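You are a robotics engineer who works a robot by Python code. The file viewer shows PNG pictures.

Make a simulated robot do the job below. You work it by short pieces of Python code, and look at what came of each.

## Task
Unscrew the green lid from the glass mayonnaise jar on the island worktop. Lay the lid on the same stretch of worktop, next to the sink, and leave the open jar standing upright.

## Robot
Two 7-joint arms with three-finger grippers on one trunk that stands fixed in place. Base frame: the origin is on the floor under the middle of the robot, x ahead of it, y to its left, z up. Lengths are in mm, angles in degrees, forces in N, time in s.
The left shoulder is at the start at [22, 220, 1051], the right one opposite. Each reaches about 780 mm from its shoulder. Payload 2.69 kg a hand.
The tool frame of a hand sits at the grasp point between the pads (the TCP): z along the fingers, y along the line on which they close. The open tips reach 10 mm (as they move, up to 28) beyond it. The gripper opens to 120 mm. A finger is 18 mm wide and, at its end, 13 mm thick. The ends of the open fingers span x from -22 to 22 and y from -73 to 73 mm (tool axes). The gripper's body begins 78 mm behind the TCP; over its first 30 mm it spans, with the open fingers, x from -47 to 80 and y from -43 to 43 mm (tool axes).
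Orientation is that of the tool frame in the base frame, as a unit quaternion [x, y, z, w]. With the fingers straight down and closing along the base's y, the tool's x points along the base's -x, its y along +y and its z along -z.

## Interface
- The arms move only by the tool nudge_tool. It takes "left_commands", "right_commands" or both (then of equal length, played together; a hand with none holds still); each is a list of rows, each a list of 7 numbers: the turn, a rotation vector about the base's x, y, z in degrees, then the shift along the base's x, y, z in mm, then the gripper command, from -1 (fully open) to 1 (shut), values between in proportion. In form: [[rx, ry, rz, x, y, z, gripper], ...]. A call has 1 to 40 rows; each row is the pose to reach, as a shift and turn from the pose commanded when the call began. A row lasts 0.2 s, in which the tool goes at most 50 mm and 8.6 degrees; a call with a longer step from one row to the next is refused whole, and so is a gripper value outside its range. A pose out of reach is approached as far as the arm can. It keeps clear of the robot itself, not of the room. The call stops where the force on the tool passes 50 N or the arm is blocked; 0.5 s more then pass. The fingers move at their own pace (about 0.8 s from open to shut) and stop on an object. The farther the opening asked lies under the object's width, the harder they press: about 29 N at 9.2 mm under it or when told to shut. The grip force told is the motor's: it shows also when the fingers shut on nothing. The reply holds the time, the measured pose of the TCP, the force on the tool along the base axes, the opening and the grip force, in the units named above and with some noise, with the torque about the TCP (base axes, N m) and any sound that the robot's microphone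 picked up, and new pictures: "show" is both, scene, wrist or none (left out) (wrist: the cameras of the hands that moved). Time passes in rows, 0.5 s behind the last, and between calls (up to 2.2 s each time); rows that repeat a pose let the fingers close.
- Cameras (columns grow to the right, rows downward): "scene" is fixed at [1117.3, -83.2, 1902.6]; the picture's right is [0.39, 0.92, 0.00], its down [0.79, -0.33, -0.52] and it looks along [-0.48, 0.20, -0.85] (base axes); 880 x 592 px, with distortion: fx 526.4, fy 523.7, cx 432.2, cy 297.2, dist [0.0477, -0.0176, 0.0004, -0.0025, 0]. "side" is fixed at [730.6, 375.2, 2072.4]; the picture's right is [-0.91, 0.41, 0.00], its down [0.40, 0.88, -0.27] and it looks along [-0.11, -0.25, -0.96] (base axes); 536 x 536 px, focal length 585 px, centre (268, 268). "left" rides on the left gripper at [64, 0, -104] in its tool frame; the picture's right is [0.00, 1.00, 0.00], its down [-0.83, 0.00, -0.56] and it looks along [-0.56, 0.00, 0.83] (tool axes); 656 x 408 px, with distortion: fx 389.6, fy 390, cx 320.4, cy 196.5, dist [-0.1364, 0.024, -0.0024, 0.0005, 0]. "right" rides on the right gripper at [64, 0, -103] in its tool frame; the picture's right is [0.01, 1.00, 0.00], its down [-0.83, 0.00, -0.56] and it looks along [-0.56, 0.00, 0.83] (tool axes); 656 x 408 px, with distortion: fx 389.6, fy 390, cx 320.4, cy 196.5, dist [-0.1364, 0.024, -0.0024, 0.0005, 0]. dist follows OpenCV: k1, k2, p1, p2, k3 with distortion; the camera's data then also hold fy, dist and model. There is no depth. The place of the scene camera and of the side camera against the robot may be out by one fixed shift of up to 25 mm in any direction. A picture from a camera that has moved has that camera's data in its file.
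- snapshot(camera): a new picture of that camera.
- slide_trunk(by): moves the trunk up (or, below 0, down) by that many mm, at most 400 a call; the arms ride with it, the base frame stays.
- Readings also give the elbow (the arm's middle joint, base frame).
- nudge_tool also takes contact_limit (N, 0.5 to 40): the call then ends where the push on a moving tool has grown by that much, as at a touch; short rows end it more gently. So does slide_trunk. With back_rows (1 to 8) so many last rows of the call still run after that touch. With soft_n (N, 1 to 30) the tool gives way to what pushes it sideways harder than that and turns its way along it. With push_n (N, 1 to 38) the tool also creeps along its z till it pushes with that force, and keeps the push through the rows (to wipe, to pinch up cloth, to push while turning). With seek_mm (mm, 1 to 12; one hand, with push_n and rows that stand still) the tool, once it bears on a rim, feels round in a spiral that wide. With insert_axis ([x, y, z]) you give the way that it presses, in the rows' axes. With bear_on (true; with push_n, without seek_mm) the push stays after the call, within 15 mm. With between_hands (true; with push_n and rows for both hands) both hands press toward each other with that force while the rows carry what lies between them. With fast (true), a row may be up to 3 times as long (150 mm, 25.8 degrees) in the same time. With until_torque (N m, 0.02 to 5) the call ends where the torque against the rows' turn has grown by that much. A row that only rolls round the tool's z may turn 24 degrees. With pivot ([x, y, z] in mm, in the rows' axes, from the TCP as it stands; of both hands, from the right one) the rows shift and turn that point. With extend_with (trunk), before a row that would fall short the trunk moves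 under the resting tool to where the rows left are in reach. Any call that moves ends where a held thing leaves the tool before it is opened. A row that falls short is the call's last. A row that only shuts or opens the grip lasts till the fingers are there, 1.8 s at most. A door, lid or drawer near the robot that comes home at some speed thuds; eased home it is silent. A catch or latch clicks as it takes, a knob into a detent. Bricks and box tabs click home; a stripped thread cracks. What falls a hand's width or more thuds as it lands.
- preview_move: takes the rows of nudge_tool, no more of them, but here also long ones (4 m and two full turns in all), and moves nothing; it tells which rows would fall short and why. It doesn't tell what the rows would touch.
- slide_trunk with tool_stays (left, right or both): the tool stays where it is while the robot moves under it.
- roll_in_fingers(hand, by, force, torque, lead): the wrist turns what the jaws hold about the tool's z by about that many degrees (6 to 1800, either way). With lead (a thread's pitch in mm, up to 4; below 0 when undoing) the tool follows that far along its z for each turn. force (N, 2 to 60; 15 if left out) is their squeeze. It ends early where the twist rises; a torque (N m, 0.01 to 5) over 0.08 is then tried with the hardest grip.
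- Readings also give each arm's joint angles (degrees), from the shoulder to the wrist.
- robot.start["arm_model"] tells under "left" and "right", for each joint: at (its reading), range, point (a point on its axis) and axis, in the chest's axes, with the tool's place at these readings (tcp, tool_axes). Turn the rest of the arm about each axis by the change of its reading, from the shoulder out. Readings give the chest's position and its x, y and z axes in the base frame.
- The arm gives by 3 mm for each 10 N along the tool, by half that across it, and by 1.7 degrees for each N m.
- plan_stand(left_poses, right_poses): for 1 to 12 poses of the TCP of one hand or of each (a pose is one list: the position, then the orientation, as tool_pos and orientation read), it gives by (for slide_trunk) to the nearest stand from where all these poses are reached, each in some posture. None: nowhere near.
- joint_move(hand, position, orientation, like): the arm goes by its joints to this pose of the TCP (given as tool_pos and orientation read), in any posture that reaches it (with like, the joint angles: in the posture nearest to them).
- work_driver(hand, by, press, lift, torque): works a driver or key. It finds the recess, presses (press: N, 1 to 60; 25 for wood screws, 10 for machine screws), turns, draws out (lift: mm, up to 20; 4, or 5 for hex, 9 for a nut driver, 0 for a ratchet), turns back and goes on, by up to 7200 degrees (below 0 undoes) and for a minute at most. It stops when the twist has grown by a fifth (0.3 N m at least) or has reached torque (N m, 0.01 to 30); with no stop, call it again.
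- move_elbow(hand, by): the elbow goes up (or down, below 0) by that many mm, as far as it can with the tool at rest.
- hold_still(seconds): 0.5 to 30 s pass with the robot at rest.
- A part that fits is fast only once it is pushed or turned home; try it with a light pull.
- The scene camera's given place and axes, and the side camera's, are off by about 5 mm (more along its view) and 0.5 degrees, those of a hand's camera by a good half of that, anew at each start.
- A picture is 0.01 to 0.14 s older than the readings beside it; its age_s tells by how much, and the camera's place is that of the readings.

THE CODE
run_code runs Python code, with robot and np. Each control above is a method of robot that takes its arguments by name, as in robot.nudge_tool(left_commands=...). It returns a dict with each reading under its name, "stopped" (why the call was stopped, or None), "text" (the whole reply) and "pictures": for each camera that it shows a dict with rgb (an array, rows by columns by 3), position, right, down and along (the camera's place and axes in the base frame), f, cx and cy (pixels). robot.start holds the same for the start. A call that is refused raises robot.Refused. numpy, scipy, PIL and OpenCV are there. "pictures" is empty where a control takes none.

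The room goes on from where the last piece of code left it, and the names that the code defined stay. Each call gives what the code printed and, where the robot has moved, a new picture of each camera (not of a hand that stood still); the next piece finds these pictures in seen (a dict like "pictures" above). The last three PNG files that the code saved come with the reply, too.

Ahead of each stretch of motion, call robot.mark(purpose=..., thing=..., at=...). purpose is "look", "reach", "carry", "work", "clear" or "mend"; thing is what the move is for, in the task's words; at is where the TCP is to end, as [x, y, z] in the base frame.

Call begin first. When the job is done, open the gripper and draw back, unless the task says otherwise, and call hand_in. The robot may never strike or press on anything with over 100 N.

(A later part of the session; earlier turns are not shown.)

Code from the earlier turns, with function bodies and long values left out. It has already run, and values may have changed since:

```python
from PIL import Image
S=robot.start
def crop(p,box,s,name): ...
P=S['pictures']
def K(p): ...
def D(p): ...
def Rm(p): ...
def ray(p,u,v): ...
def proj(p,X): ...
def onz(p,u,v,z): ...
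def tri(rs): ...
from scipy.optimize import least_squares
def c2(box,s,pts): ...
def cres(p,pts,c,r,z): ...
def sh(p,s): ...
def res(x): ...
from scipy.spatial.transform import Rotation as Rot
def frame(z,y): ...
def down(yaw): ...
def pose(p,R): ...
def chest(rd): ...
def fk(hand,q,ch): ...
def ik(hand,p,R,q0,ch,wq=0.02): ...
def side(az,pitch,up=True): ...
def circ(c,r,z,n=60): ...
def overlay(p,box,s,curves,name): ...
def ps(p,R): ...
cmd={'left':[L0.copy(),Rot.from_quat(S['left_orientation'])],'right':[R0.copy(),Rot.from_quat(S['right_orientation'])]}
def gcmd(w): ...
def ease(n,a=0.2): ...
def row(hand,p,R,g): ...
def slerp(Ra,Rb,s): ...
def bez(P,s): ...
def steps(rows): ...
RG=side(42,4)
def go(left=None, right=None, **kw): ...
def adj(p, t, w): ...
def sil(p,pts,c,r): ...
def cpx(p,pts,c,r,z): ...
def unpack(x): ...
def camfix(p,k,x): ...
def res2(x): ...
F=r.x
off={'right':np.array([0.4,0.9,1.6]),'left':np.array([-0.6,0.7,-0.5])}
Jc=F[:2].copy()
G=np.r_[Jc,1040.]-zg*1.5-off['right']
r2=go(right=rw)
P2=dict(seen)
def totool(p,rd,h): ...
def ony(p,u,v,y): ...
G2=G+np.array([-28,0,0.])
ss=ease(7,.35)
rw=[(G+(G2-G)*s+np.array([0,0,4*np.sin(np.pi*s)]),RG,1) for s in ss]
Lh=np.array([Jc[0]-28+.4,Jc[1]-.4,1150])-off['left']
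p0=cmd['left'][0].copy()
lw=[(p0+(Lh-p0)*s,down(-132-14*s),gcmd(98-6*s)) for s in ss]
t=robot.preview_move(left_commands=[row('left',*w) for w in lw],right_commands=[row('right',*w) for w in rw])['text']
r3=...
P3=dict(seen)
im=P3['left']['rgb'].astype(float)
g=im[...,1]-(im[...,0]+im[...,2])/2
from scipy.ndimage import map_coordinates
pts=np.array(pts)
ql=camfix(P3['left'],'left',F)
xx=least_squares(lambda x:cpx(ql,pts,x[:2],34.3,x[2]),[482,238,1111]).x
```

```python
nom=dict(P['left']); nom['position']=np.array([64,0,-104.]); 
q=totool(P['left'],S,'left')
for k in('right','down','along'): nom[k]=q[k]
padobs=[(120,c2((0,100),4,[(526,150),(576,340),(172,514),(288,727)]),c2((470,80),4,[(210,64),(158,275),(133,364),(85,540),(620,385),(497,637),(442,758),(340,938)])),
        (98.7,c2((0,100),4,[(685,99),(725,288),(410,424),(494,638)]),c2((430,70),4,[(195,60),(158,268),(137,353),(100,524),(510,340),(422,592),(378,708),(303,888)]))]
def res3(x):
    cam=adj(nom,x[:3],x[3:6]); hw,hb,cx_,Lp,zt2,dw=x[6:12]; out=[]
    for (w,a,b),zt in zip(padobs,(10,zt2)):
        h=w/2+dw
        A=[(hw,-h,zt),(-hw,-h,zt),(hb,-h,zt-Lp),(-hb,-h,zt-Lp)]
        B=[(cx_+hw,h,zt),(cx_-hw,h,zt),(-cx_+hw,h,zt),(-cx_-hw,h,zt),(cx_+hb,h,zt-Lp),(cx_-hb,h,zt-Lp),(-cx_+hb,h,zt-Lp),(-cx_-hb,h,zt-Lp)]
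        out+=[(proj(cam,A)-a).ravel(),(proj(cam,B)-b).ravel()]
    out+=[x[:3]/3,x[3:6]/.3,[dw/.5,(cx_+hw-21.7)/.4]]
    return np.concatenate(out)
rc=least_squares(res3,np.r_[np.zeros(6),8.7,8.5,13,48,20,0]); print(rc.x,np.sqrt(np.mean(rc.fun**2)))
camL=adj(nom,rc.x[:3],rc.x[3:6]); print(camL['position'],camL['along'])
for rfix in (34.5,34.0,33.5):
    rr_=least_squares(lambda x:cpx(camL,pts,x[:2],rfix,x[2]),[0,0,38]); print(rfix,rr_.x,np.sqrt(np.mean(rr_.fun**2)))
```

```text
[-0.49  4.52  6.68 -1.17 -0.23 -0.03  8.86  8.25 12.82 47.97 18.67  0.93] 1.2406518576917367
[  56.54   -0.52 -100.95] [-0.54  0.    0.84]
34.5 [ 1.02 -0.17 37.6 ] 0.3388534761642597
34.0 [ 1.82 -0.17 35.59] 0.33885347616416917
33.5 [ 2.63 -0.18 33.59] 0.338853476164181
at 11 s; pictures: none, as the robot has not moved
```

```python
G3=G2+np.array([0,0,-2.5])
p0=cmd['left'][0].copy(); Lg=p0+np.array([0.6,0.5,-24.5])
ss=ease(5,.35)
lw=[(p0+(Lg-p0)*s,down(-146-8*s),gcmd(92-6*s)) for s in ss]+[(Lg,down(-154),1)]*3
rw=[(G2+(G3-G2)*min(1,2*s),RG,1) for s in ss]+[(G3,RG,1)]*3
t=robot.preview_move(left_commands=[row('left',*w) for w in lw],right_commands=[row('right',*w) for w in rw])['text']; print(t)
if t.startswith('every'):
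    robot.mark(purpose='reach',thing='green lid',at=[float(a) for a in Lg])
    r4=go(lw,rw)
```

```text
every row is in reach
time_s: 13.4
left_tool_pos: [481.0, 237.5, 1126.5]
left_orientation: [0.974, 0.226, -0.001, -0.001]
left_wrist_force: [1.8, 2.8, 1.7]
left_mean force: [0.69, 1.84, 1.9]
left_moment: [0.0, -0.07, 0.01]
left_grip_width: 70.3
left_gripper_force: 28.6
left_joint angles: [152.9, -7.6, -29.8, 38.3, 25.2, -105.0, -165.9]
left_elbow: [230.1, 194.3, 1253.9]
right_tool_pos: [479.9, 237.1, 1039.1]
right_orientation: [0.682, 0.261, 0.638, -0.244]
right_wrist_force: [0.6, 1.1, 1.2]
right_mean force: [0.65, 0.96, 1.63]
right_moment: [0.06, -0.04, -0.06]
right_grip_width: 80.4
right_gripper_force: 28.5
right_joint angles: [138.5, -12.6, 56.7, 92.7, 8.3, 48.4, 136.1]
right_elbow: [261.2, -134.3, 1194.9]
left joints allow a turn about the tool's z of: [10.0, -350.0]
right joints allow a turn about the tool's z of: [140.0, -30.0]
trunk travel left (down, up): [-413.0, 25.0]
chest position: [3.9, -0.3, 1057.0]
chest axes: [[0.9691, -0.0001, -0.2467], [0.0, 1.0, -0.0003], [0.2467, 0.0002, 0.9691]]
at 13 s; pictures: scene, left, side
```

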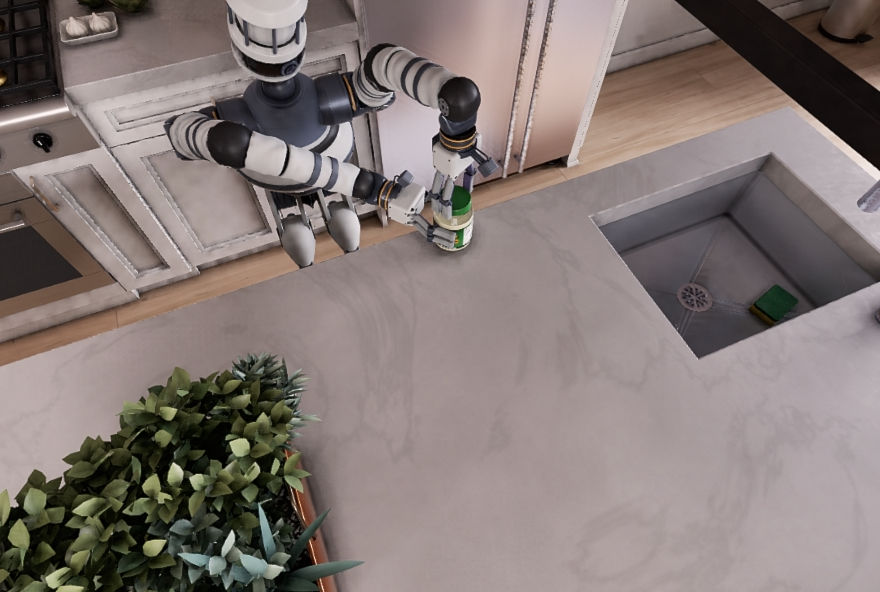

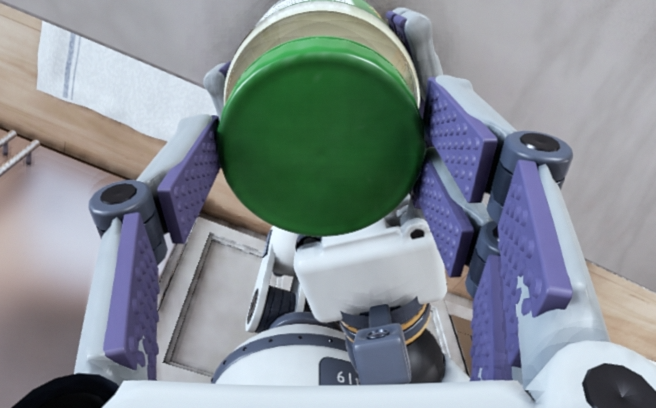

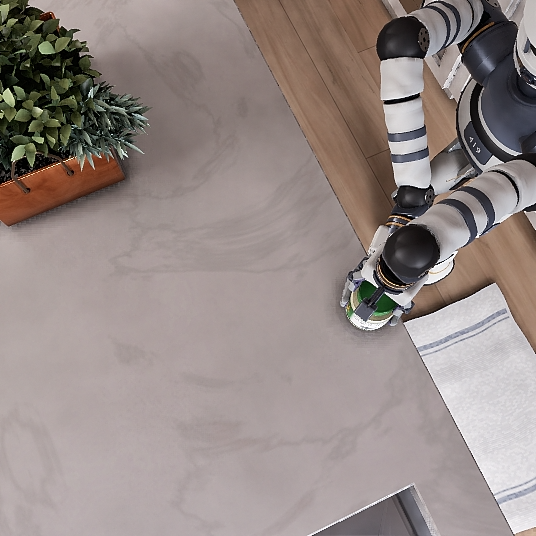

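```python
P4=dict(seen); P4['right']=robot.snapshot(camera='right')['pictures']['right']
def lidpts(p,u0,v0,r0,r1,angs):
    im=p['rgb'].astype(float); g=im[...,1]-(im[...,0]+im[...,2])/2; pts=[]
    for a in np.radians(angs):
        rr_=np.arange(r0,r1,.1); u=u0+rr_*np.cos(a); v=v0+rr_*np.sin(a)
        val=map_coordinates(g,[v,u],order=1); i=np.argmax(val<np.median(val[:100])*.45); pts.append((u[i],v[i]))
    return np.array(pts)
pt4=lidpts(P4['left'],321,143,70,120,np.arange(5,176,8))
for rfix in (35.5,35,34.5,34.0):
    rr_=least_squares(lambda x:cpx(camL,pt4,x[:2],rfix,x[2]),[0,0,18]); print(rfix,rr_.x,np.sqrt(np.mean(rr_.fun**2)))
crop(P4['left'],(130,20,530,290),3,'a.png'); crop(P4['right'],(100,0,540,140),3,'b.png'); crop(seen['scene'],(410,150,510,260),9,'c.png')
```

```text
35.5 [-5.27  0.1  22.05] 0.7780601565318558
35 [-4.4   0.09 20.32] 0.778060156531907
34.5 [-3.53  0.08 18.59] 0.778060156531913
34.0 [-2.66  0.07 16.86] 0.7780601565318573
at 13 s; pictures: a.png, b.png, c.png
```

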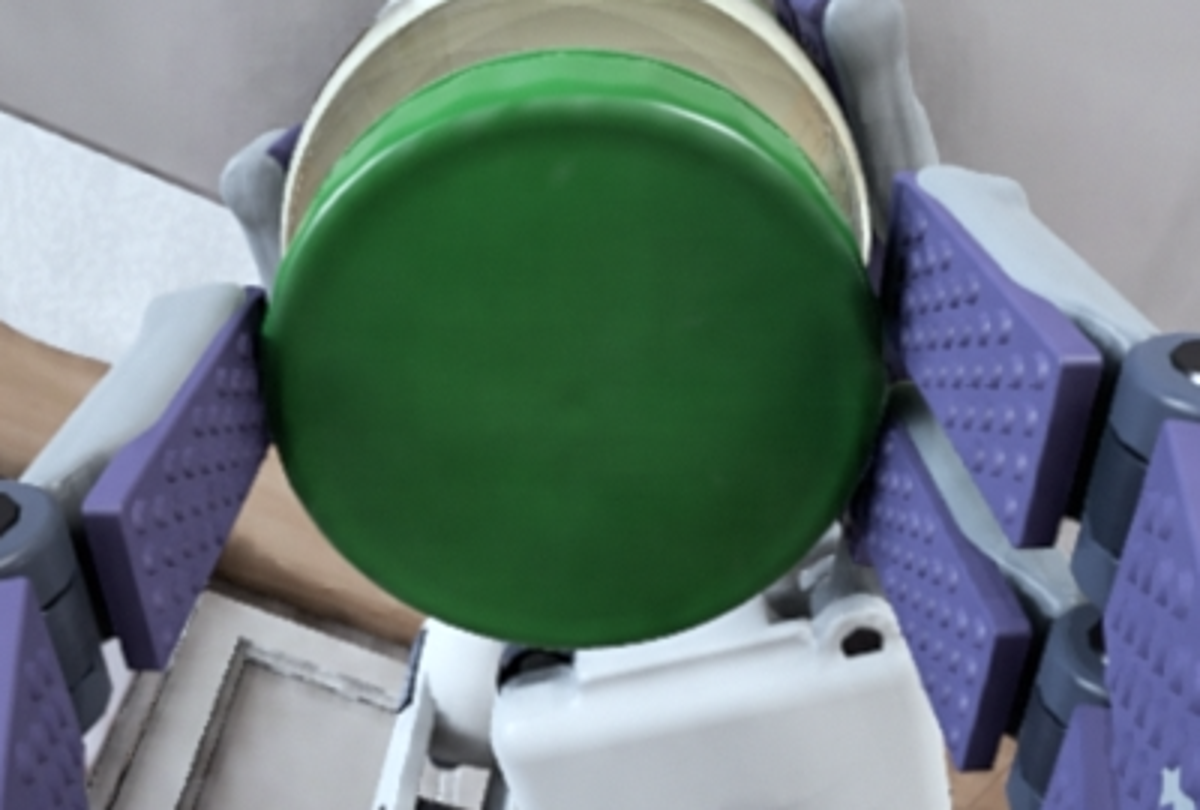

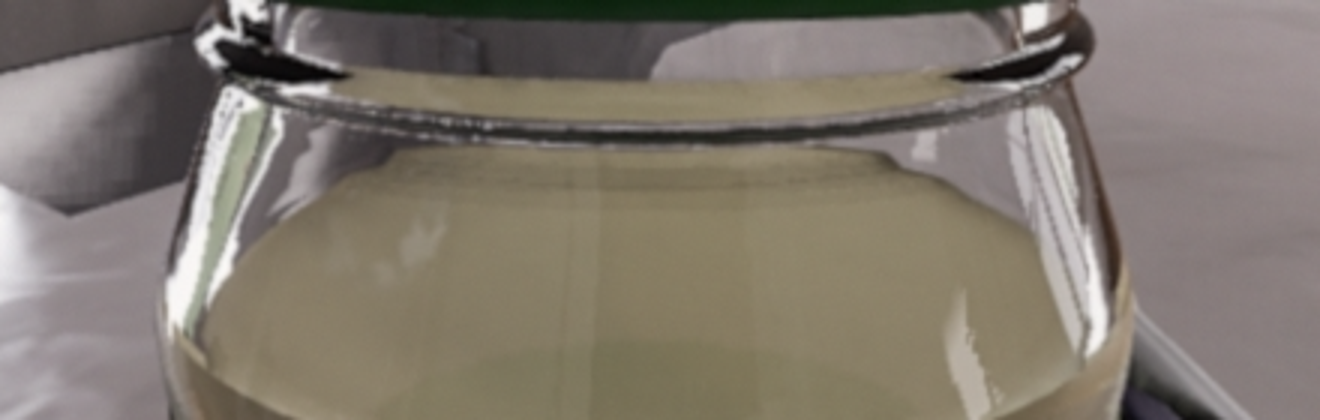

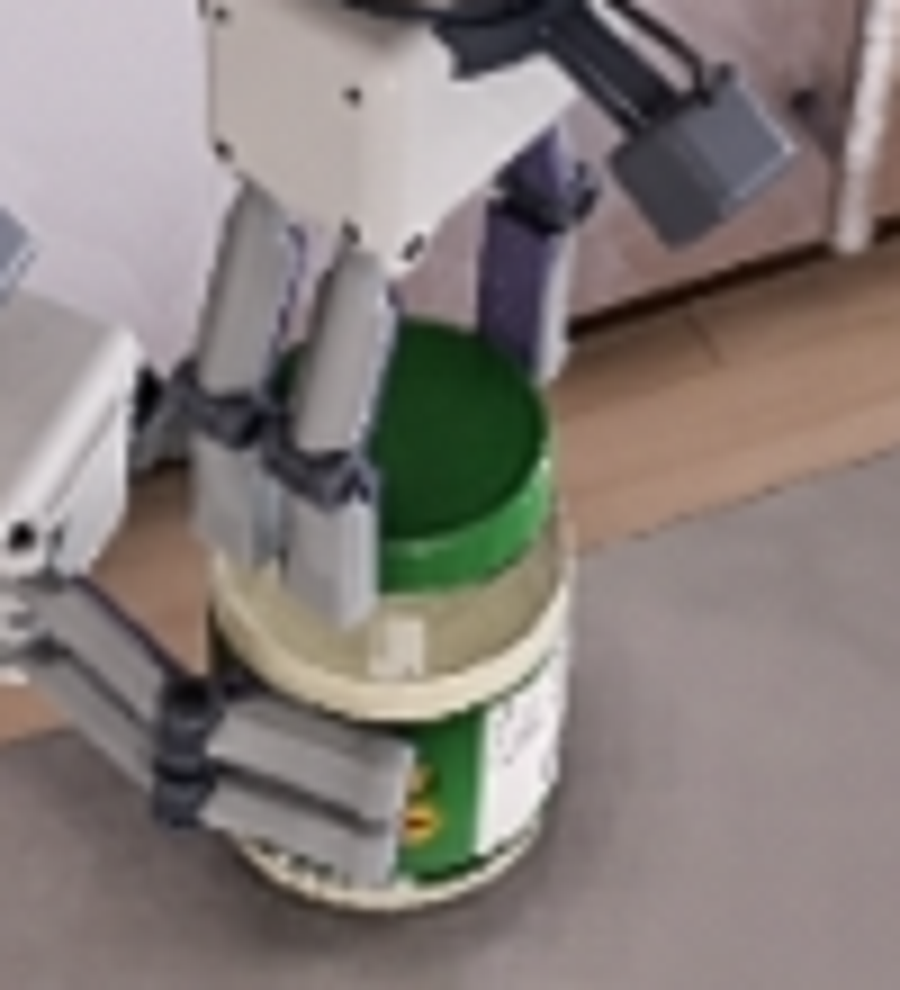

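```python
bx=(130,20)
ptop=c2(bx,3,[(263,355),(277,450),(330,545),(420,615),(500,640),(575,648),(660,638),(740,608),(820,545),(868,460),(886,370)])
pbot=c2(bx,3,[(345,152),(420,90),(500,58),(570,49),(650,58),(730,95),(800,160)])
for rfix in (36,35.2,34.5,34.0):
    a=least_squares(lambda x:np.r_[cpx(camL,ptop,x[:2],rfix,x[2]),cpx(camL,pbot,x[:2],rfix,x[3])],[0,0,18,34]); print(rfix,a.x,np.sqrt(np.mean(a.fun**2)))
# pad corners: solve plane and depth from known x
def onx(p,u,v,x):
    o,d=ray(p,u,v); return o+d*(x-o[0])/d[0]
for (u,v),x in zip(c2(bx,3,[(264,290),(122,514),(165,668),(896,175),(1062,362),(1020,545),(995,636),(955,768)]),(8.86,8.25,-8.25,21.7,21.1,4.6,-4.6,-21.1)):
    print(onx(camL,u,v,x))
overlay(camL if False else dict(camL,rgb=P4['left']['rgb']),(130,20,530,290),3,[circ(a.x[:2],34,a.x[2]),circ(a.x[:2],34,a.x[3])],'a.png')
```

```text
36 [-3.46 -0.05 20.19 38.65] 0.5897372444586498
35.2 [-2.13 -0.06 17.5  35.55] 0.5897372444585472
34.5 [-0.96 -0.07 15.14 32.83] 0.589737244459282
34.0 [-0.13 -0.08 13.46 30.89] 0.5897372444586719
[  8.86 -35.43  24.91]
[  8.25 -36.5  -22.7 ]
[ -8.25 -36.43 -21.91]
[21.7  35.38 25.67]
[ 21.1   36.41 -22.35]
[  4.6   36.55 -22.17]
[ -4.6   36.17 -22.48]
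[-21.1   35.96 -21.61]
at 13 s; pictures: a.png
```

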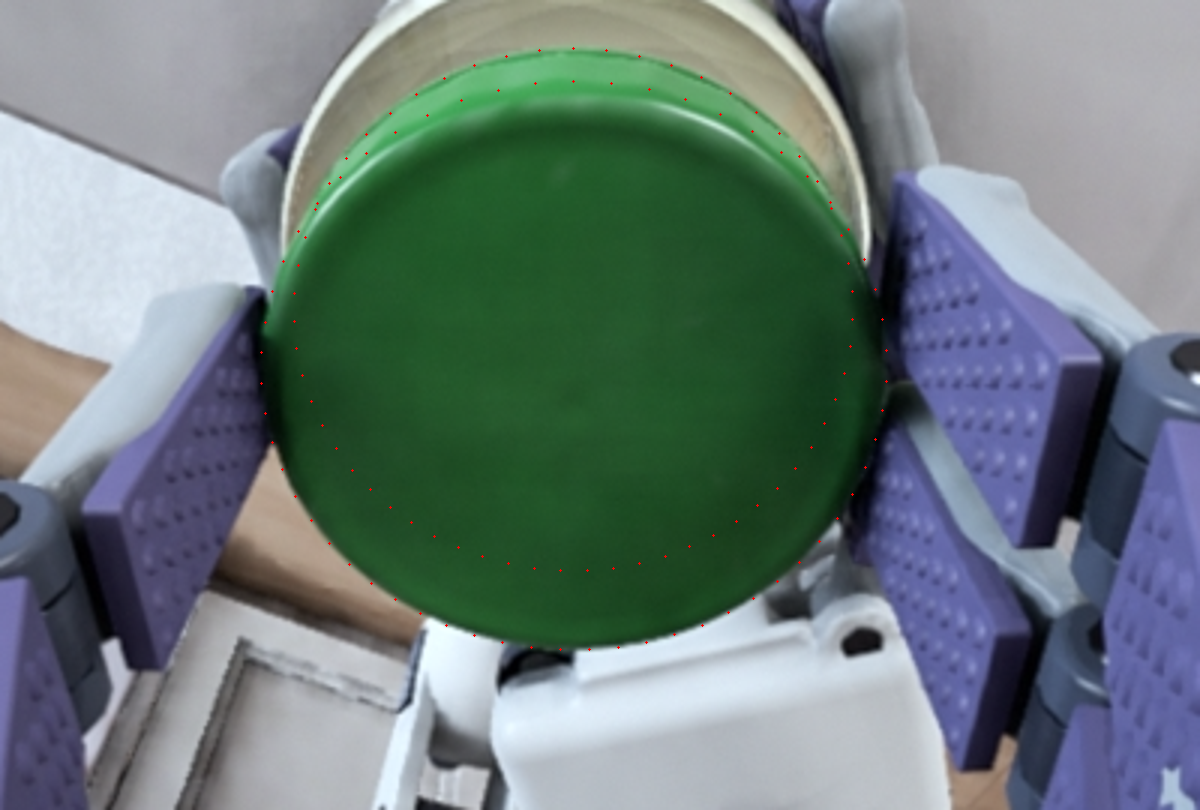

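```python
yaw=-154
angs=[3,8,14,21,29,37,45]
lw=[(Lg+np.array([0,0,a/360*3]),down(yaw+a),1) for a in angs]
robot.mark(purpose='work',thing='green lid',at=[float(a) for a in lw[-1][0]])
r5=go(lw,show='both'); yaw+=45
P5={'right':robot.snapshot(camera='right')['pictures']['right']}
Image.fromarray(np.hstack([P4['right']['rgb'],P5['right']['rgb']])).save('a.png')
```

```text
time_s: 15.2
left_tool_pos: [481.4, 237.9, 1127.1]
left_orientation: [0.815, 0.579, 0.001, -0.001]
left_wrist_force: [-1.2, 4.1, 4.0]
left_moment: [0.11, 0.01, -0.11]
left_grip_width: 70.3
left_gripper_force: 29.1
left_joint angles: [152.3, -9.1, -34.8, 38.8, 29.6, -105.6, -123.1]
left_elbow: [233.2, 192.5, 1251.0]
right_tool_pos: [479.7, 236.9, 1039.1]
right_orientation: [0.681, 0.262, 0.638, -0.246]
right_wrist_force: [1.8, -0.2, 3.8]
right_moment: [0.03, 0.04, 0.09]
right_grip_width: 80.4
right_gripper_force: 28.5
right_joint angles: [138.3, -12.4, 56.7, 92.7, 7.9, 48.2, 136.2]
right_elbow: [259.4, -132.0, 1196.0]
left joints allow a turn about the tool's z of: [60.0, -300.0]
trunk travel left (down, up): [-413.0, 25.0]
chest position: [1.8, 0.1, 1055.6]
chest axes: [[0.9692, 0.0, -0.2463], [0.0, 1.0, -0.0001], [0.2463, 0.0001, 0.9692]]
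at 15 s; pictures: scene, left, side, a.png
```

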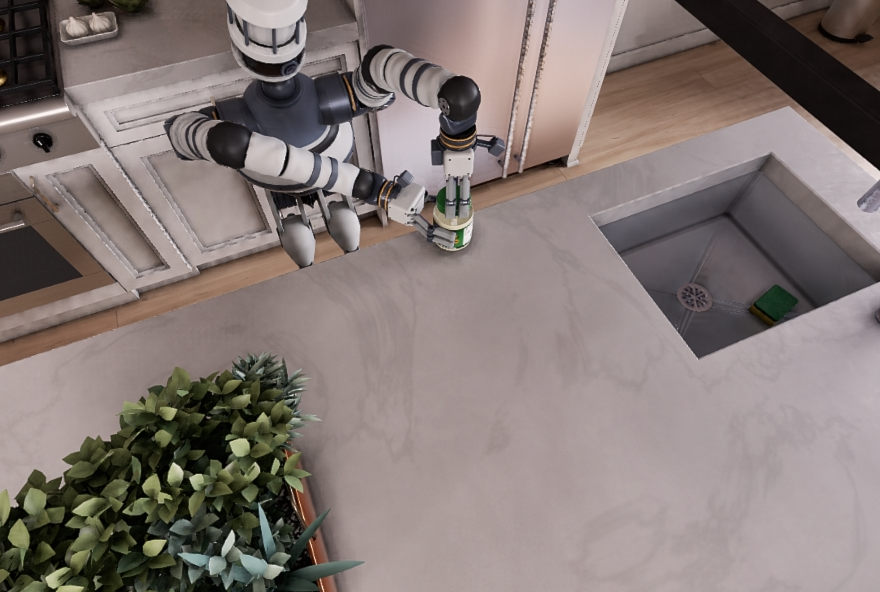

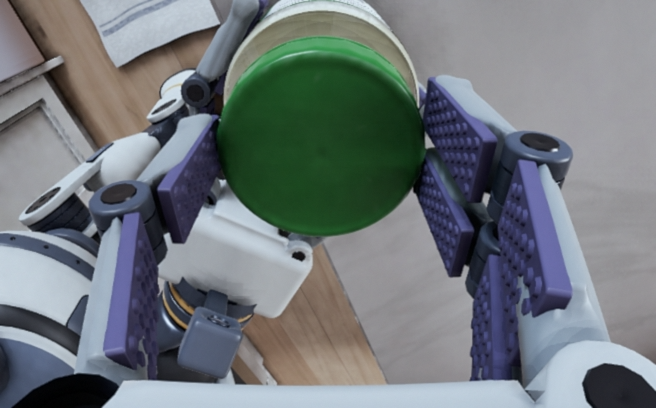

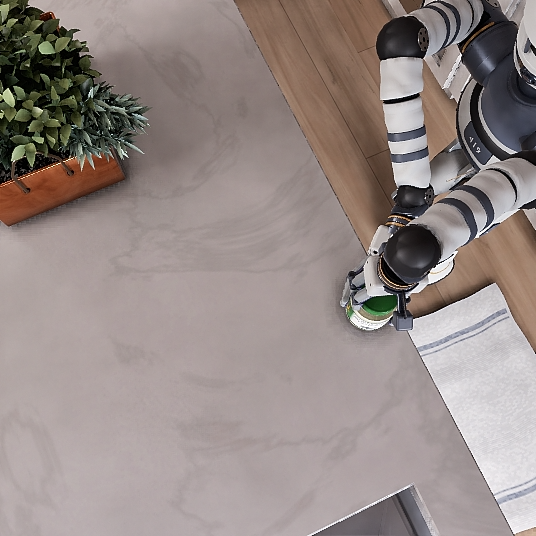

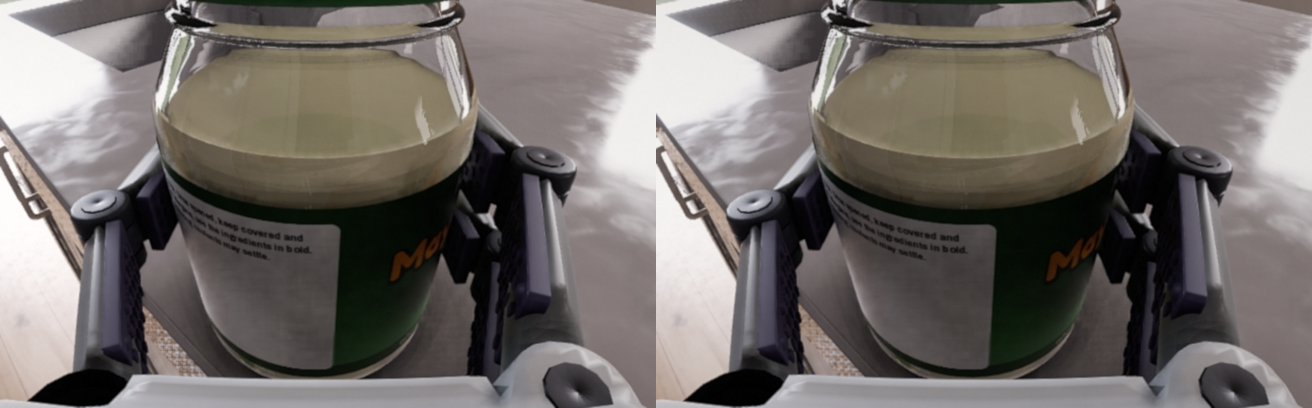

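```python
p0=cmd['left'][0].copy()
def turnrows(total,n,rise): return [[0,0,float(total*s),0,0,float(rise*s),1] for s in ease(n,.15)]
rows=turnrows(280,17,3.8); print(steps(rows))
t=robot.preview_move(left_commands=rows)['text']; print(t)
if t.startswith('every'):
    robot.mark(purpose='work',thing='green lid',at=[float(a) for a in p0+[0,0,3.8]])
    try: r6=robot.nudge_tool(left_commands=rows)
    except robot.Refused as e:
        print('refused',e); rows=turnrows(280,39,3.8); print(steps(rows)); r6=robot.nudge_tool(left_commands=rows)
    print(r6['text'])
    if r6['stopped'] is None: yaw+=280; cmd['left']=[p0+[0,0,3.8],down(yaw)]
    P6={'right':robot.snapshot(camera='right')['pictures']['right']}
    Image.fromarray(P6['right']['rgb']).save('a.png')
```

```text
(np.float64(0.26153846153846194), np.float64(19.27125506072877))
every row is in reach
time_s: 19.1
left_tool_pos: [482.9, 237.2, 1129.4]
left_orientation: [0.997, -0.081, 0.001, 0.002]
left_wrist_force: [0.7, 0.2, 0.0]
left_moment: [-0.02, 0.0, 0.01]
left_grip_width: 70.3
left_gripper_force: 28.6
left_joint angles: [146.6, -13.5, -58.2, 37.2, 50.1, -111.4, 151.1]
left_elbow: [246.2, 178.6, 1231.2]
right_tool_pos: [480.5, 238.7, 1037.8]
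right_orientation: [0.682, 0.261, 0.638, -0.245]
right_wrist_force: [1.5, 1.7, 3.1]
right_moment: [0.04, -0.01, 0.04]
right_grip_width: 80.4
right_gripper_force: 29.0
right_joint angles: [139.3, -13.3, 55.7, 92.5, 8.1, 48.1, 137.7]
right_elbow: [257.3, -132.1, 1196.3]
left joints allow a turn about the tool's z of: [340.0, -20.0]
trunk travel left (down, up): [-413.0, 25.0]
chest position: [2.2, 0.2, 1055.7]
chest axes: [[0.9691, 0.0, -0.2465], [0.0, 1.0, -0.0002], [0.2465, 0.0002, 0.9691]]
at 19 s; pictures: scene, left, side, a.png
```

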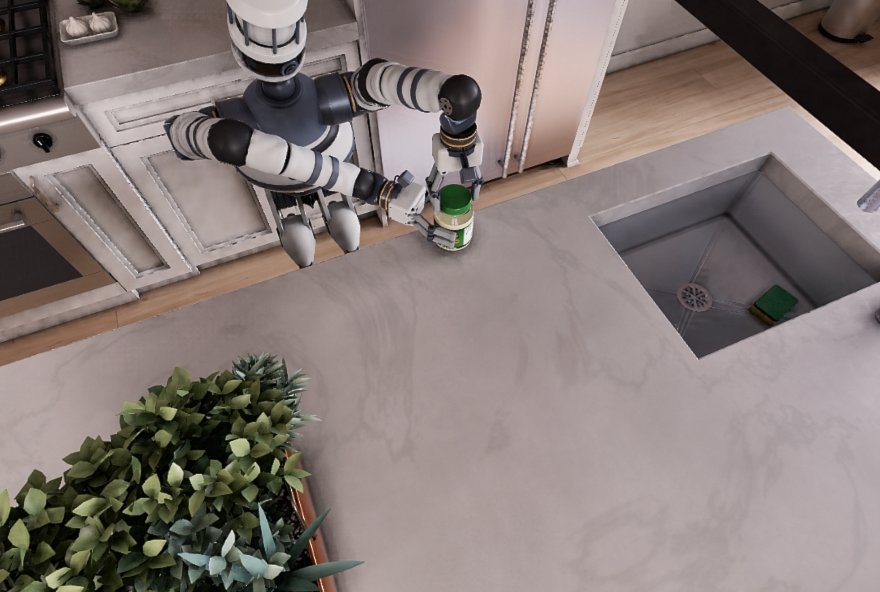

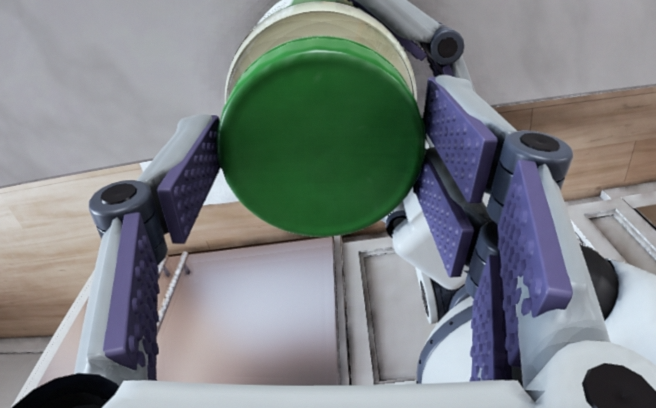

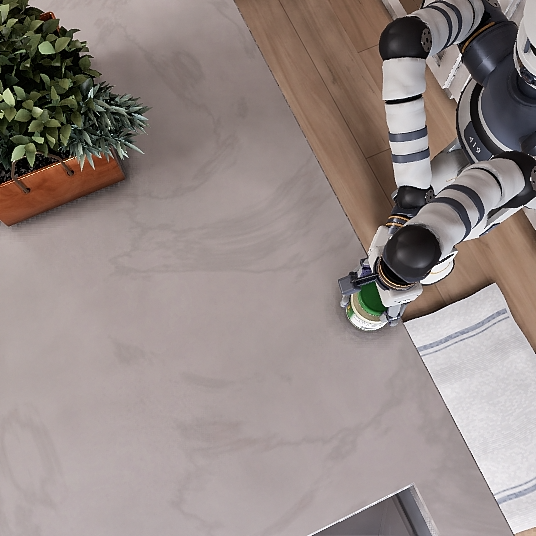

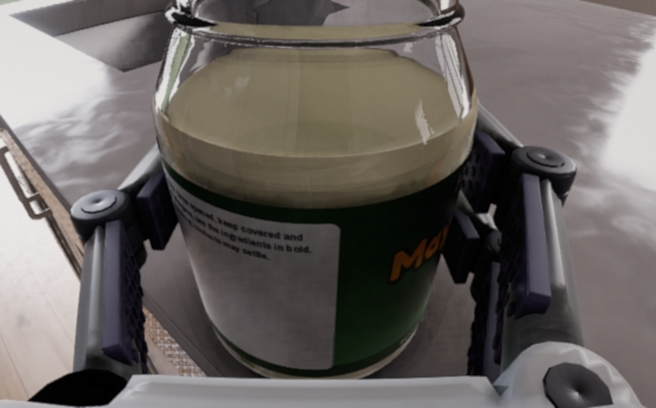

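```python
p0=cmd['left'][0].copy()
lw=[(p0+[0,0,h],down(yaw),1) for h in (1.5,3.5,6,10,15,20,24)]
t=robot.preview_move(left_commands=[row('left',*w) for w in lw])['text']; print(t)
if t.startswith('every'):
    robot.mark(purpose='work',thing='green lid',at=[float(a) for a in lw[-1][0]])
    r7=go(lw,contact_limit=6)
    crop(robot.snapshot(camera='scene')['pictures']['scene'],(410,150,510,260),9,'a.png')
```

```text
every row is in reach
time_s: 20.3
left_tool_pos: [482.6, 237.4, 1129.4]
left_orientation: [0.997, -0.08, -0.002, 0.0]
left_wrist_force: [0.2, -0.3, 0.3]
left_moment: [0.03, 0.0, 0.01]
left_grip_width: 70.3
left_gripper_force: 28.9
left_joint angles: [150.2, -10.1, -41.6, 36.9, 35.7, -107.9, 155.6]
left_elbow: [237.2, 186.3, 1244.6]
right_tool_pos: [480.3, 238.5, 1037.8]
right_orientation: [0.683, 0.262, 0.637, -0.244]
right_wrist_force: [0.3, -0.7, -3.4]
right_moment: [0.05, -0.06, 0.0]
right_grip_width: 80.4
right_gripper_force: 28.9
right_joint angles: [139.2, -13.4, 55.7, 92.5, 8.3, 48.1, 137.7]
right_elbow: [260.0, -131.7, 1199.5]
left joints allow a turn about the tool's z of: [350.0, -20.0]
trunk travel left (down, up): [-415.0, 23.0]
chest position: [2.6, 0.9, 1055.8]
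chest axes: [[0.9697, 0.0, -0.2443], [0.0, 1.0, -0.0002], [0.2443, 0.0002, 0.9697]]
stopped in row 1 (left hand): the force on the tool changed by as much as was asked; the commanded pose now lies on the row's line, as far along as the tool got
at 20 s; pictures: scene, side, a.png
```

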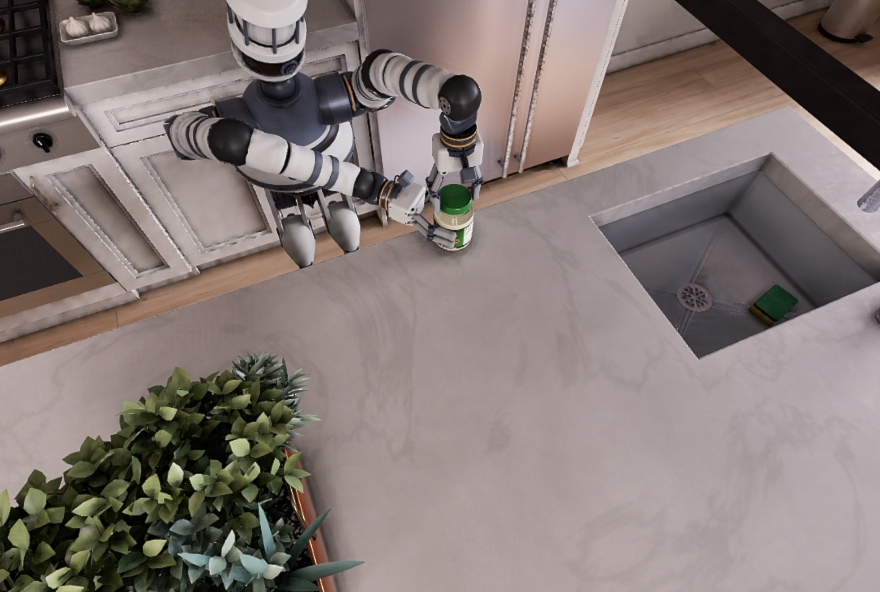

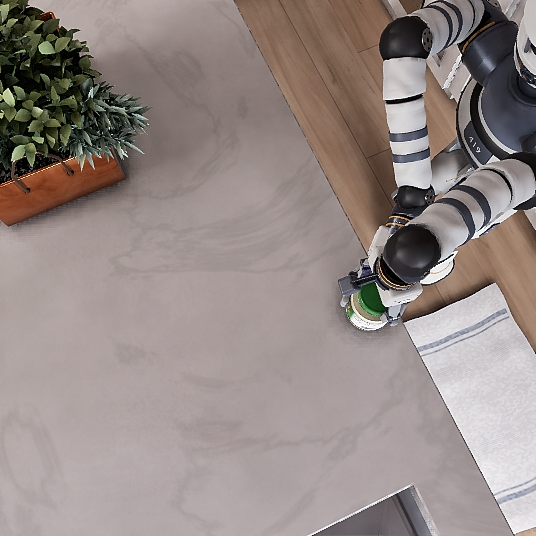

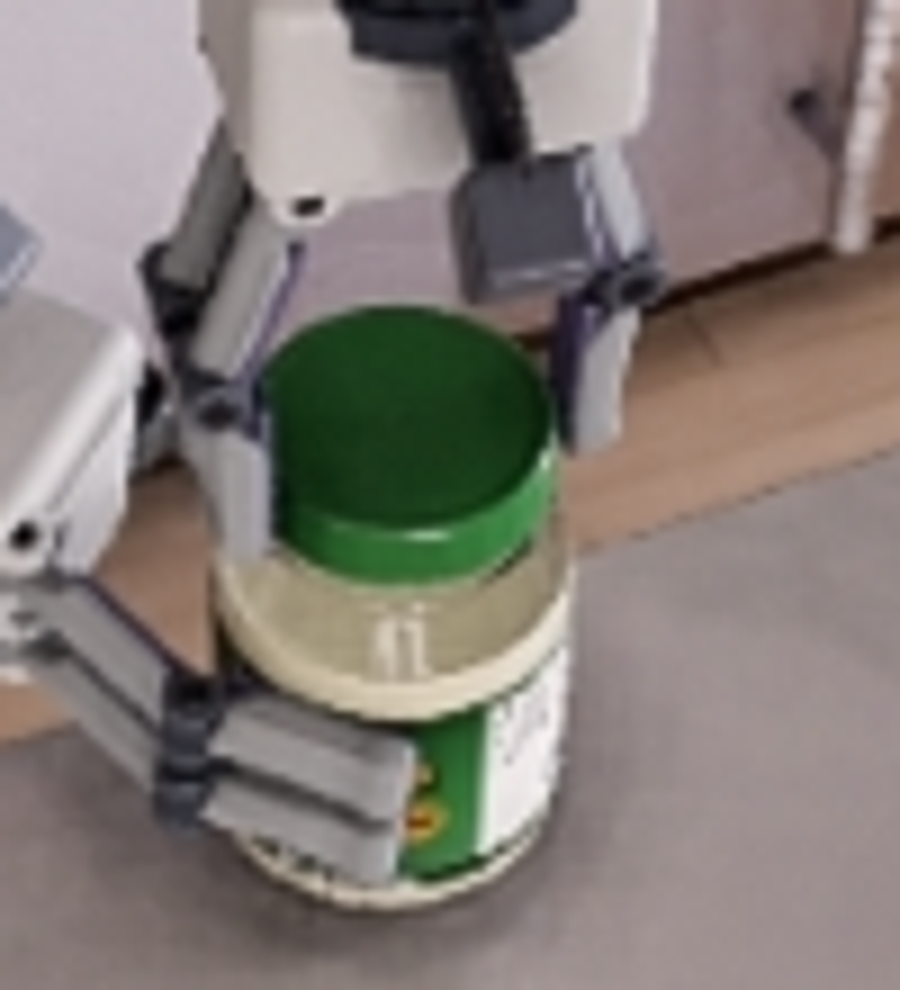

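```python
cmd['left']=[p0.copy(),down(yaw)]
lw=[(p0+[0,0,h],down(yaw),1) for h in (2,5,9,14,19,24)]
t=robot.preview_move(left_commands=[row('left',*w) for w in lw])['text']; print(t)
if t.startswith('every'):
    robot.mark(purpose='work',thing='green lid',at=[float(a) for a in lw[-1][0]])
    r8=go(lw,contact_limit=10)
    crop(robot.snapshot(camera='scene')['pictures']['scene'],(410,150,510,260),9,'a.png')
```

```text
every row is in reach
time_s: 23.3
left_tool_pos: [481.6, 236.5, 1154.3]
left_orientation: [0.997, -0.079, 0.002, -0.002]
left_wrist_force: [0.1, 0.4, -0.1]
left_moment: [-0.01, -0.03, 0.01]
left_grip_width: 70.3
left_gripper_force: 28.7
left_joint angles: [146.5, 0.0, -9.6, 19.6, 7.5, -114.2, 167.4]
left_elbow: [249.4, 225.3, 1237.3]
right_tool_pos: [480.4, 238.6, 1037.8]
right_orientation: [0.683, 0.261, 0.637, -0.244]
right_wrist_force: [-0.8, 0.0, -5.3]
right_moment: [0.03, 0.02, 0.01]
right_grip_width: 80.4
right_gripper_force: 29.0
right_joint angles: [137.0, -13.7, 54.9, 91.6, 7.3, 47.9, 138.4]
right_elbow: [257.6, -129.8, 1200.2]
left joints allow a turn about the tool's z of: [340.0, 0.0]
trunk travel left (down, up): [-415.0, 23.0]
chest position: [-0.8, 0.4, 1060.6]
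chest axes: [[0.9752, 0.0, -0.2215], [0.0, 1.0, -0.0001], [0.2215, 0.0001, 0.9752]]
at 23 s; pictures: scene, left, side, a.png
```

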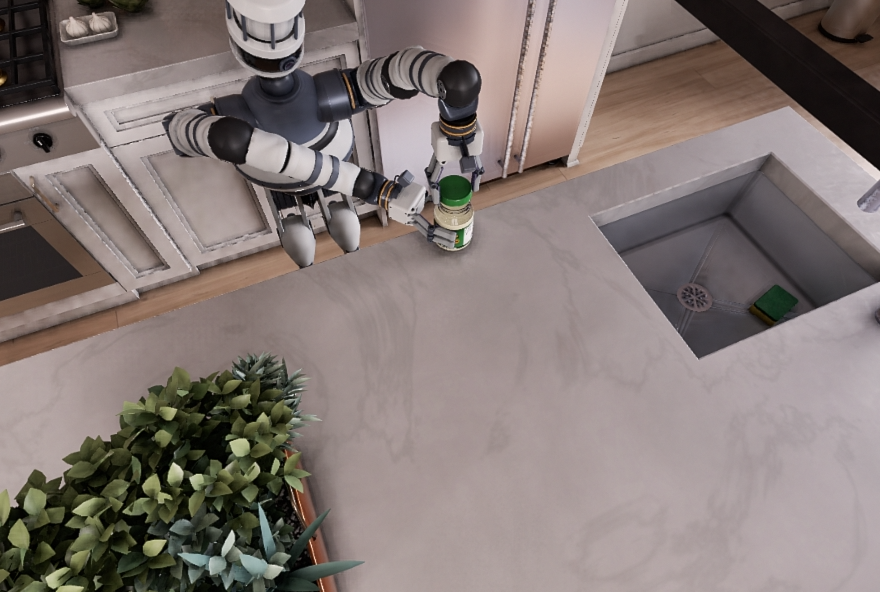

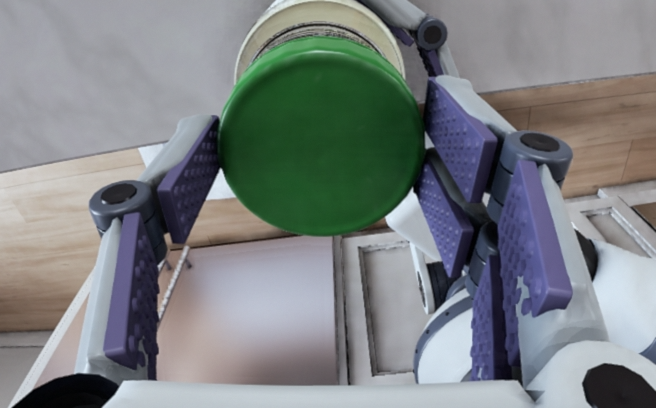

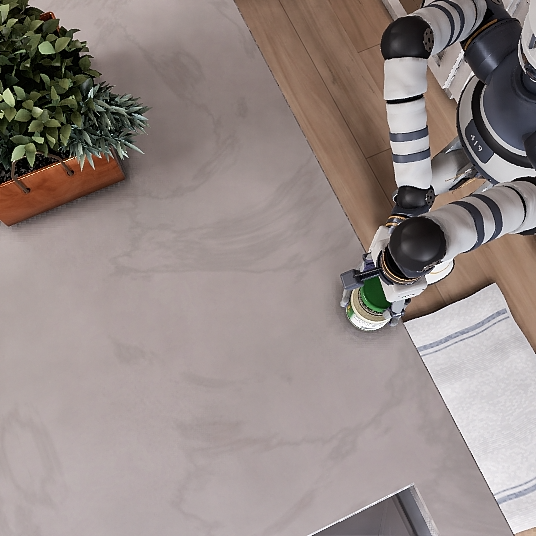

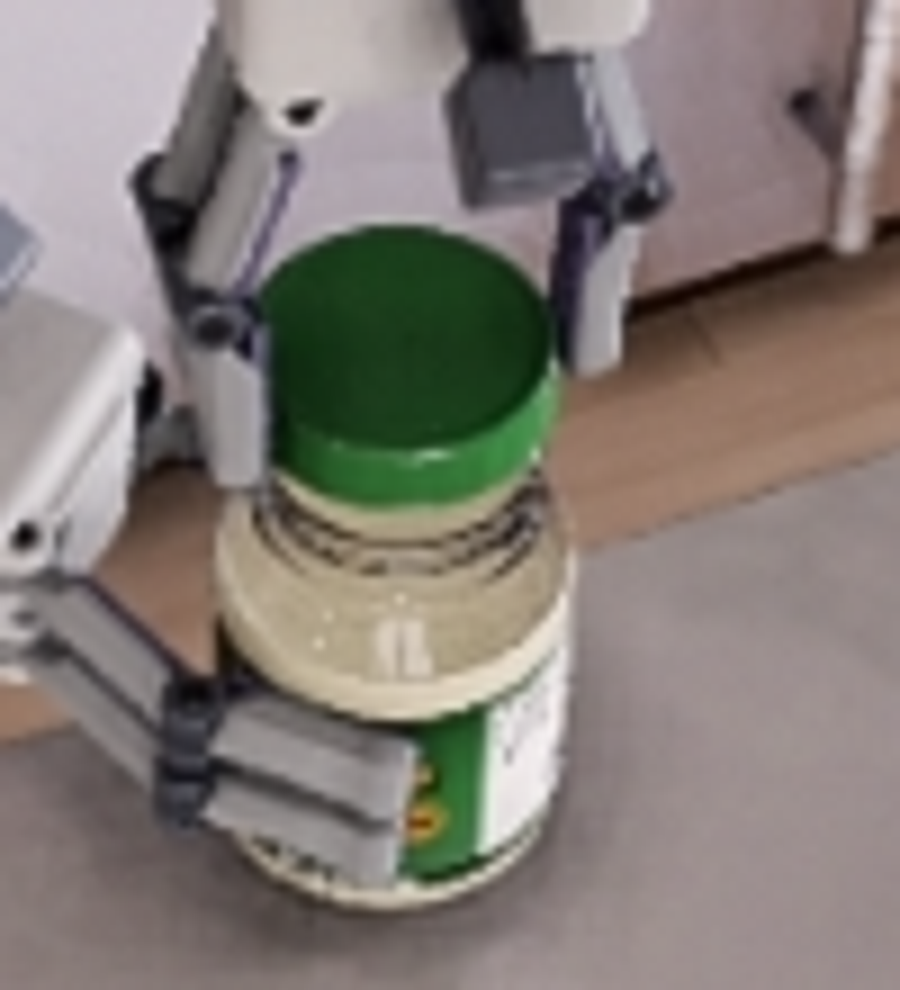

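```python
def resample(fn,ss):
    T=np.linspace(0,1,400); X=np.array([fn(t) for t in T]); L=np.r_[0,np.cumsum(np.linalg.norm(np.diff(X,axis=0),axis=1))]
    return [np.array([np.interp(s*L[-1],L,X[:,i]) for i in range(3)]) for s in ss]
p0=cmd['left'][0].copy()
for tgt in ([486,466],[488,470],[490,474],[484,480]):
    Lp=np.array([tgt[0],tgt[1],1024.])
    ss=ease(14,.25)
    path=resample(lambda t:bez([p0,[462,330,1158],[462,440,1160],[Lp[0]-4,Lp[1]-2,1075],Lp],t),ss)
    lw=[(p,down(yaw-10*s),1) for p,s in zip(path,ss)]
    print(tgt,steps([row('left',*w) for w in lw]),robot.preview_move(left_commands=[row('left',*w) for w in lw]+[row('left',Lp-[0,0,12],lw[-1][1],1)])['text'][:200])
print(np.array(path))
```

```text
[486, 466] (np.float64(28.581856516795536), np.float64(0.9446693657220177)) left hand would fall short: row 7, 8, 9, 10, 11 (row 7: joint 6 at its end (1 is at the shoulder); short by 10.0 mm and 1.0 degrees; another posture of the arm reaches the last pose; with extend_with 
[488, 470] (np.float64(28.8456787428072), np.float64(0.9446693657220177)) left hand would fall short: row 7, 8, 9, 10, 11, 12 (row 7: joint 6 at its end (1 is at the shoulder); short by 20.0 mm and 1.0 degrees; another posture of the arm reaches the last pose; with extend_w
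[490, 474] (np.float64(29.11501964009764), np.float64(0.9446693657220177)) left hand would fall short: row 7, 8, 9, 10, 11, 12, 13, 14 (row 7: joint 6 at its end (1 is at the shoulder); short by 30.0 mm and 1.0 degrees; another posture of the arm reaches the last pose; with 
[484, 480] (np.float64(29.447321048566696), np.float64(0.9446693657220177)) left hand would fall short: row 7, 8, 9, 10, 11, 12, 13, 14 (row 7: joint 6 at its end (1 is at the shoulder); short by 20.0 mm and 1.0 degrees; another posture of the arm reaches the last pose; with 
[[ 481.83  241.52 1154.35]
 [ 479.32  253.88 1154.8 ]
 [ 475.76  274.61 1155.27]
 [ 471.93  303.8  1154.87]
 [ 469.39  333.05 1152.6 ]
 [ 468.12  362.05 1147.69]
 [ 468.17  390.25 1139.29]
 [ 469.54  416.73 1126.57]
 [ 472.16  440.16 1109.01]
 [ 475.72  459.08 1086.8 ]
 [ 479.67  472.36 1060.89]
 [ 482.31  478.02 1040.82]
 [ 483.63  479.73 1028.39]
 [ 484.    480.   1024.  ]]
at 23 s; pictures: scene, side
```

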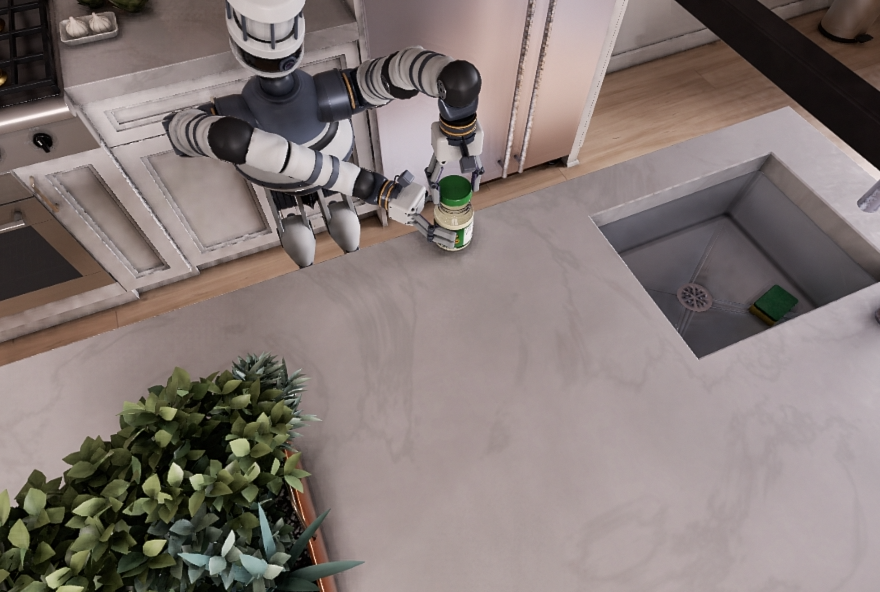

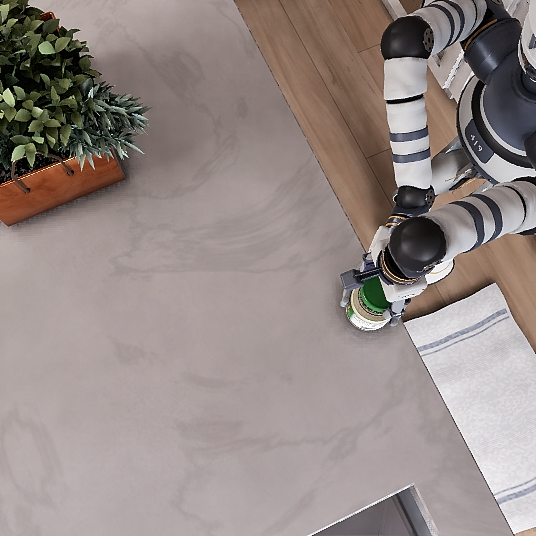

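```python
from scipy.interpolate import CubicSpline
def mkpath(Lp):
    W=np.array([p0,[470,285,1154],[463,332,1143],[463,382,1105],[472,430,1060],Lp]); d=np.r_[0,np.cumsum(np.linalg.norm(np.diff(W,axis=0),axis=1))]
    cs=CubicSpline(d/d[-1],W,bc_type='natural'); return resample(cs,ss)
for tgt in ([486,458],[486,464],[488,468]):
    Lp=np.array([tgt[0],tgt[1],1023.]); path=mkpath(Lp)
    lw=[(p,down(yaw-10*s),1) for p,s in zip(path,ss)]
    print(tgt,robot.preview_move(left_commands=[row('left',*w) for w in lw]+[row('left',Lp-[0,0,10],lw[-1][1],1)])['text'][:200])
print(np.array(path))
for k in ('scene','side'):
    q=camfix(P[k],k,F)
    print(k,[onz(q,u,v,981).round(0) for u,v in ({'scene':[(588.8,216.3),(698.5,359),(568,180)],'side':[(413.3,483.5),(404,322),(513,533)]}[k])])
print(onz(camfix(P['left'],'left',F),320,176,981),onz(camfix(P['left'],'left',F),492.8,257.2,981))
```

```text
[486, 458] every row is in reach
[486, 464] every row is in reach
[488, 468] every row is in reach
[[ 481.64  241.06 1154.31]
 [ 478.44  252.08 1154.63]
 [ 473.41  270.55 1154.7 ]
 [ 467.7   296.63 1152.76]
 [ 463.94  322.43 1146.82]
 [ 462.12  346.29 1134.95]
 [ 462.1   367.36 1118.44]
 [ 463.47  387.03 1100.31]
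 [ 466.17  406.52 1082.13]
 [ 470.69  425.75 1064.04]
 [ 477.37  444.45 1046.07]
 [ 483.1   457.51 1033.31]
 [ 486.72  465.28 1025.67]
 [ 488.    468.   1023.  ]]
scene [array([551., 548., 981.]), array([939., 550., 981.]), array([435., 562., 981.])]
side [array([551., 551., 981.]), array([430., 289., 981.]), array([432., 692., 981.])]
[434.96 342.44 981.  ] [550.02 551.63 981.  ]
at 23 s; pictures: scene, side
```

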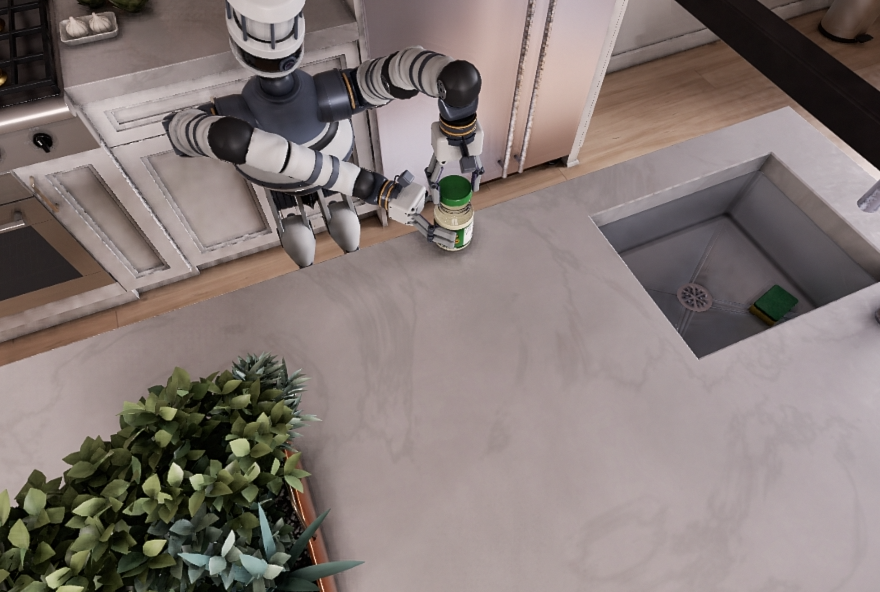

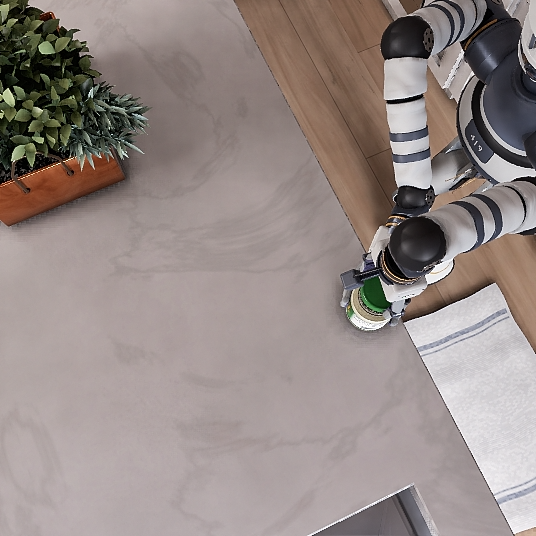

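```python
for tgt in ([491,464],[490,464],[488,466]):
    Lp=np.array([tgt[0],tgt[1],1022.]); path=mkpath(Lp)
    lw=[(p,down(yaw-10*s),1) for p,s in zip(path,ss)]
    G4=G3+np.array([28,0,-1.2])
    rw=[(G3,RG,1)]*6+[(G3+(G4-G3)*s+np.array([0,0,4*np.sin(np.pi*s)]),RG,1) for s in ease(8,.35)]
    t=robot.preview_move(left_commands=[row('left',*w) for w in lw],right_commands=[row('right',*w) for w in rw])['text']; print(tgt,t[:150])
    if t.startswith('every'):
        robot.mark(purpose='carry',thing='green lid',at=[float(a) for a in Lp])
        r9=go(lw,rw); yaw-=10; break
```

```text
[491, 464] every row is in reach
time_s: 26.9
left_tool_pos: [488.6, 464.2, 1020.2]
left_orientation: [0.986, -0.166, -0.002, -0.001]
left_wrist_force: [0.4, -0.2, 0.5]
left_moment: [0.01, -0.02, 0.01]
left_grip_width: 70.3
left_gripper_force: 28.6
left_joint angles: [131.5, 25.1, -6.4, 13.6, -6.4, -102.3, 134.4]
left_elbow: [262.3, 345.2, 1157.7]
right_tool_pos: [508.6, 236.7, 1038.8]
right_orientation: [0.683, 0.261, 0.637, -0.244]
right_wrist_force: [-0.4, 1.6, -0.6]
right_moment: [0.11, -0.02, -0.03]
right_grip_width: 80.4
right_gripper_force: 28.4
right_joint angles: [131.8, -11.9, 56.7, 85.1, 5.3, 43.1, 133.7]
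right_elbow: [270.1, -135.5, 1179.0]
left joints allow a turn about the tool's z of: [10.0, 0.0]
right joints allow a turn about the tool's z of: [150.0, -30.0]
trunk travel left (down, up): [-419.0, 19.0]
chest position: [-0.9, 0.5, 1060.2]
chest axes: [[0.9749, 0.0, -0.2227], [0.0, 1.0, -0.0002], [0.2227, 0.0002, 0.9749]]
at 27 s; pictures: scene, right, left, side
```

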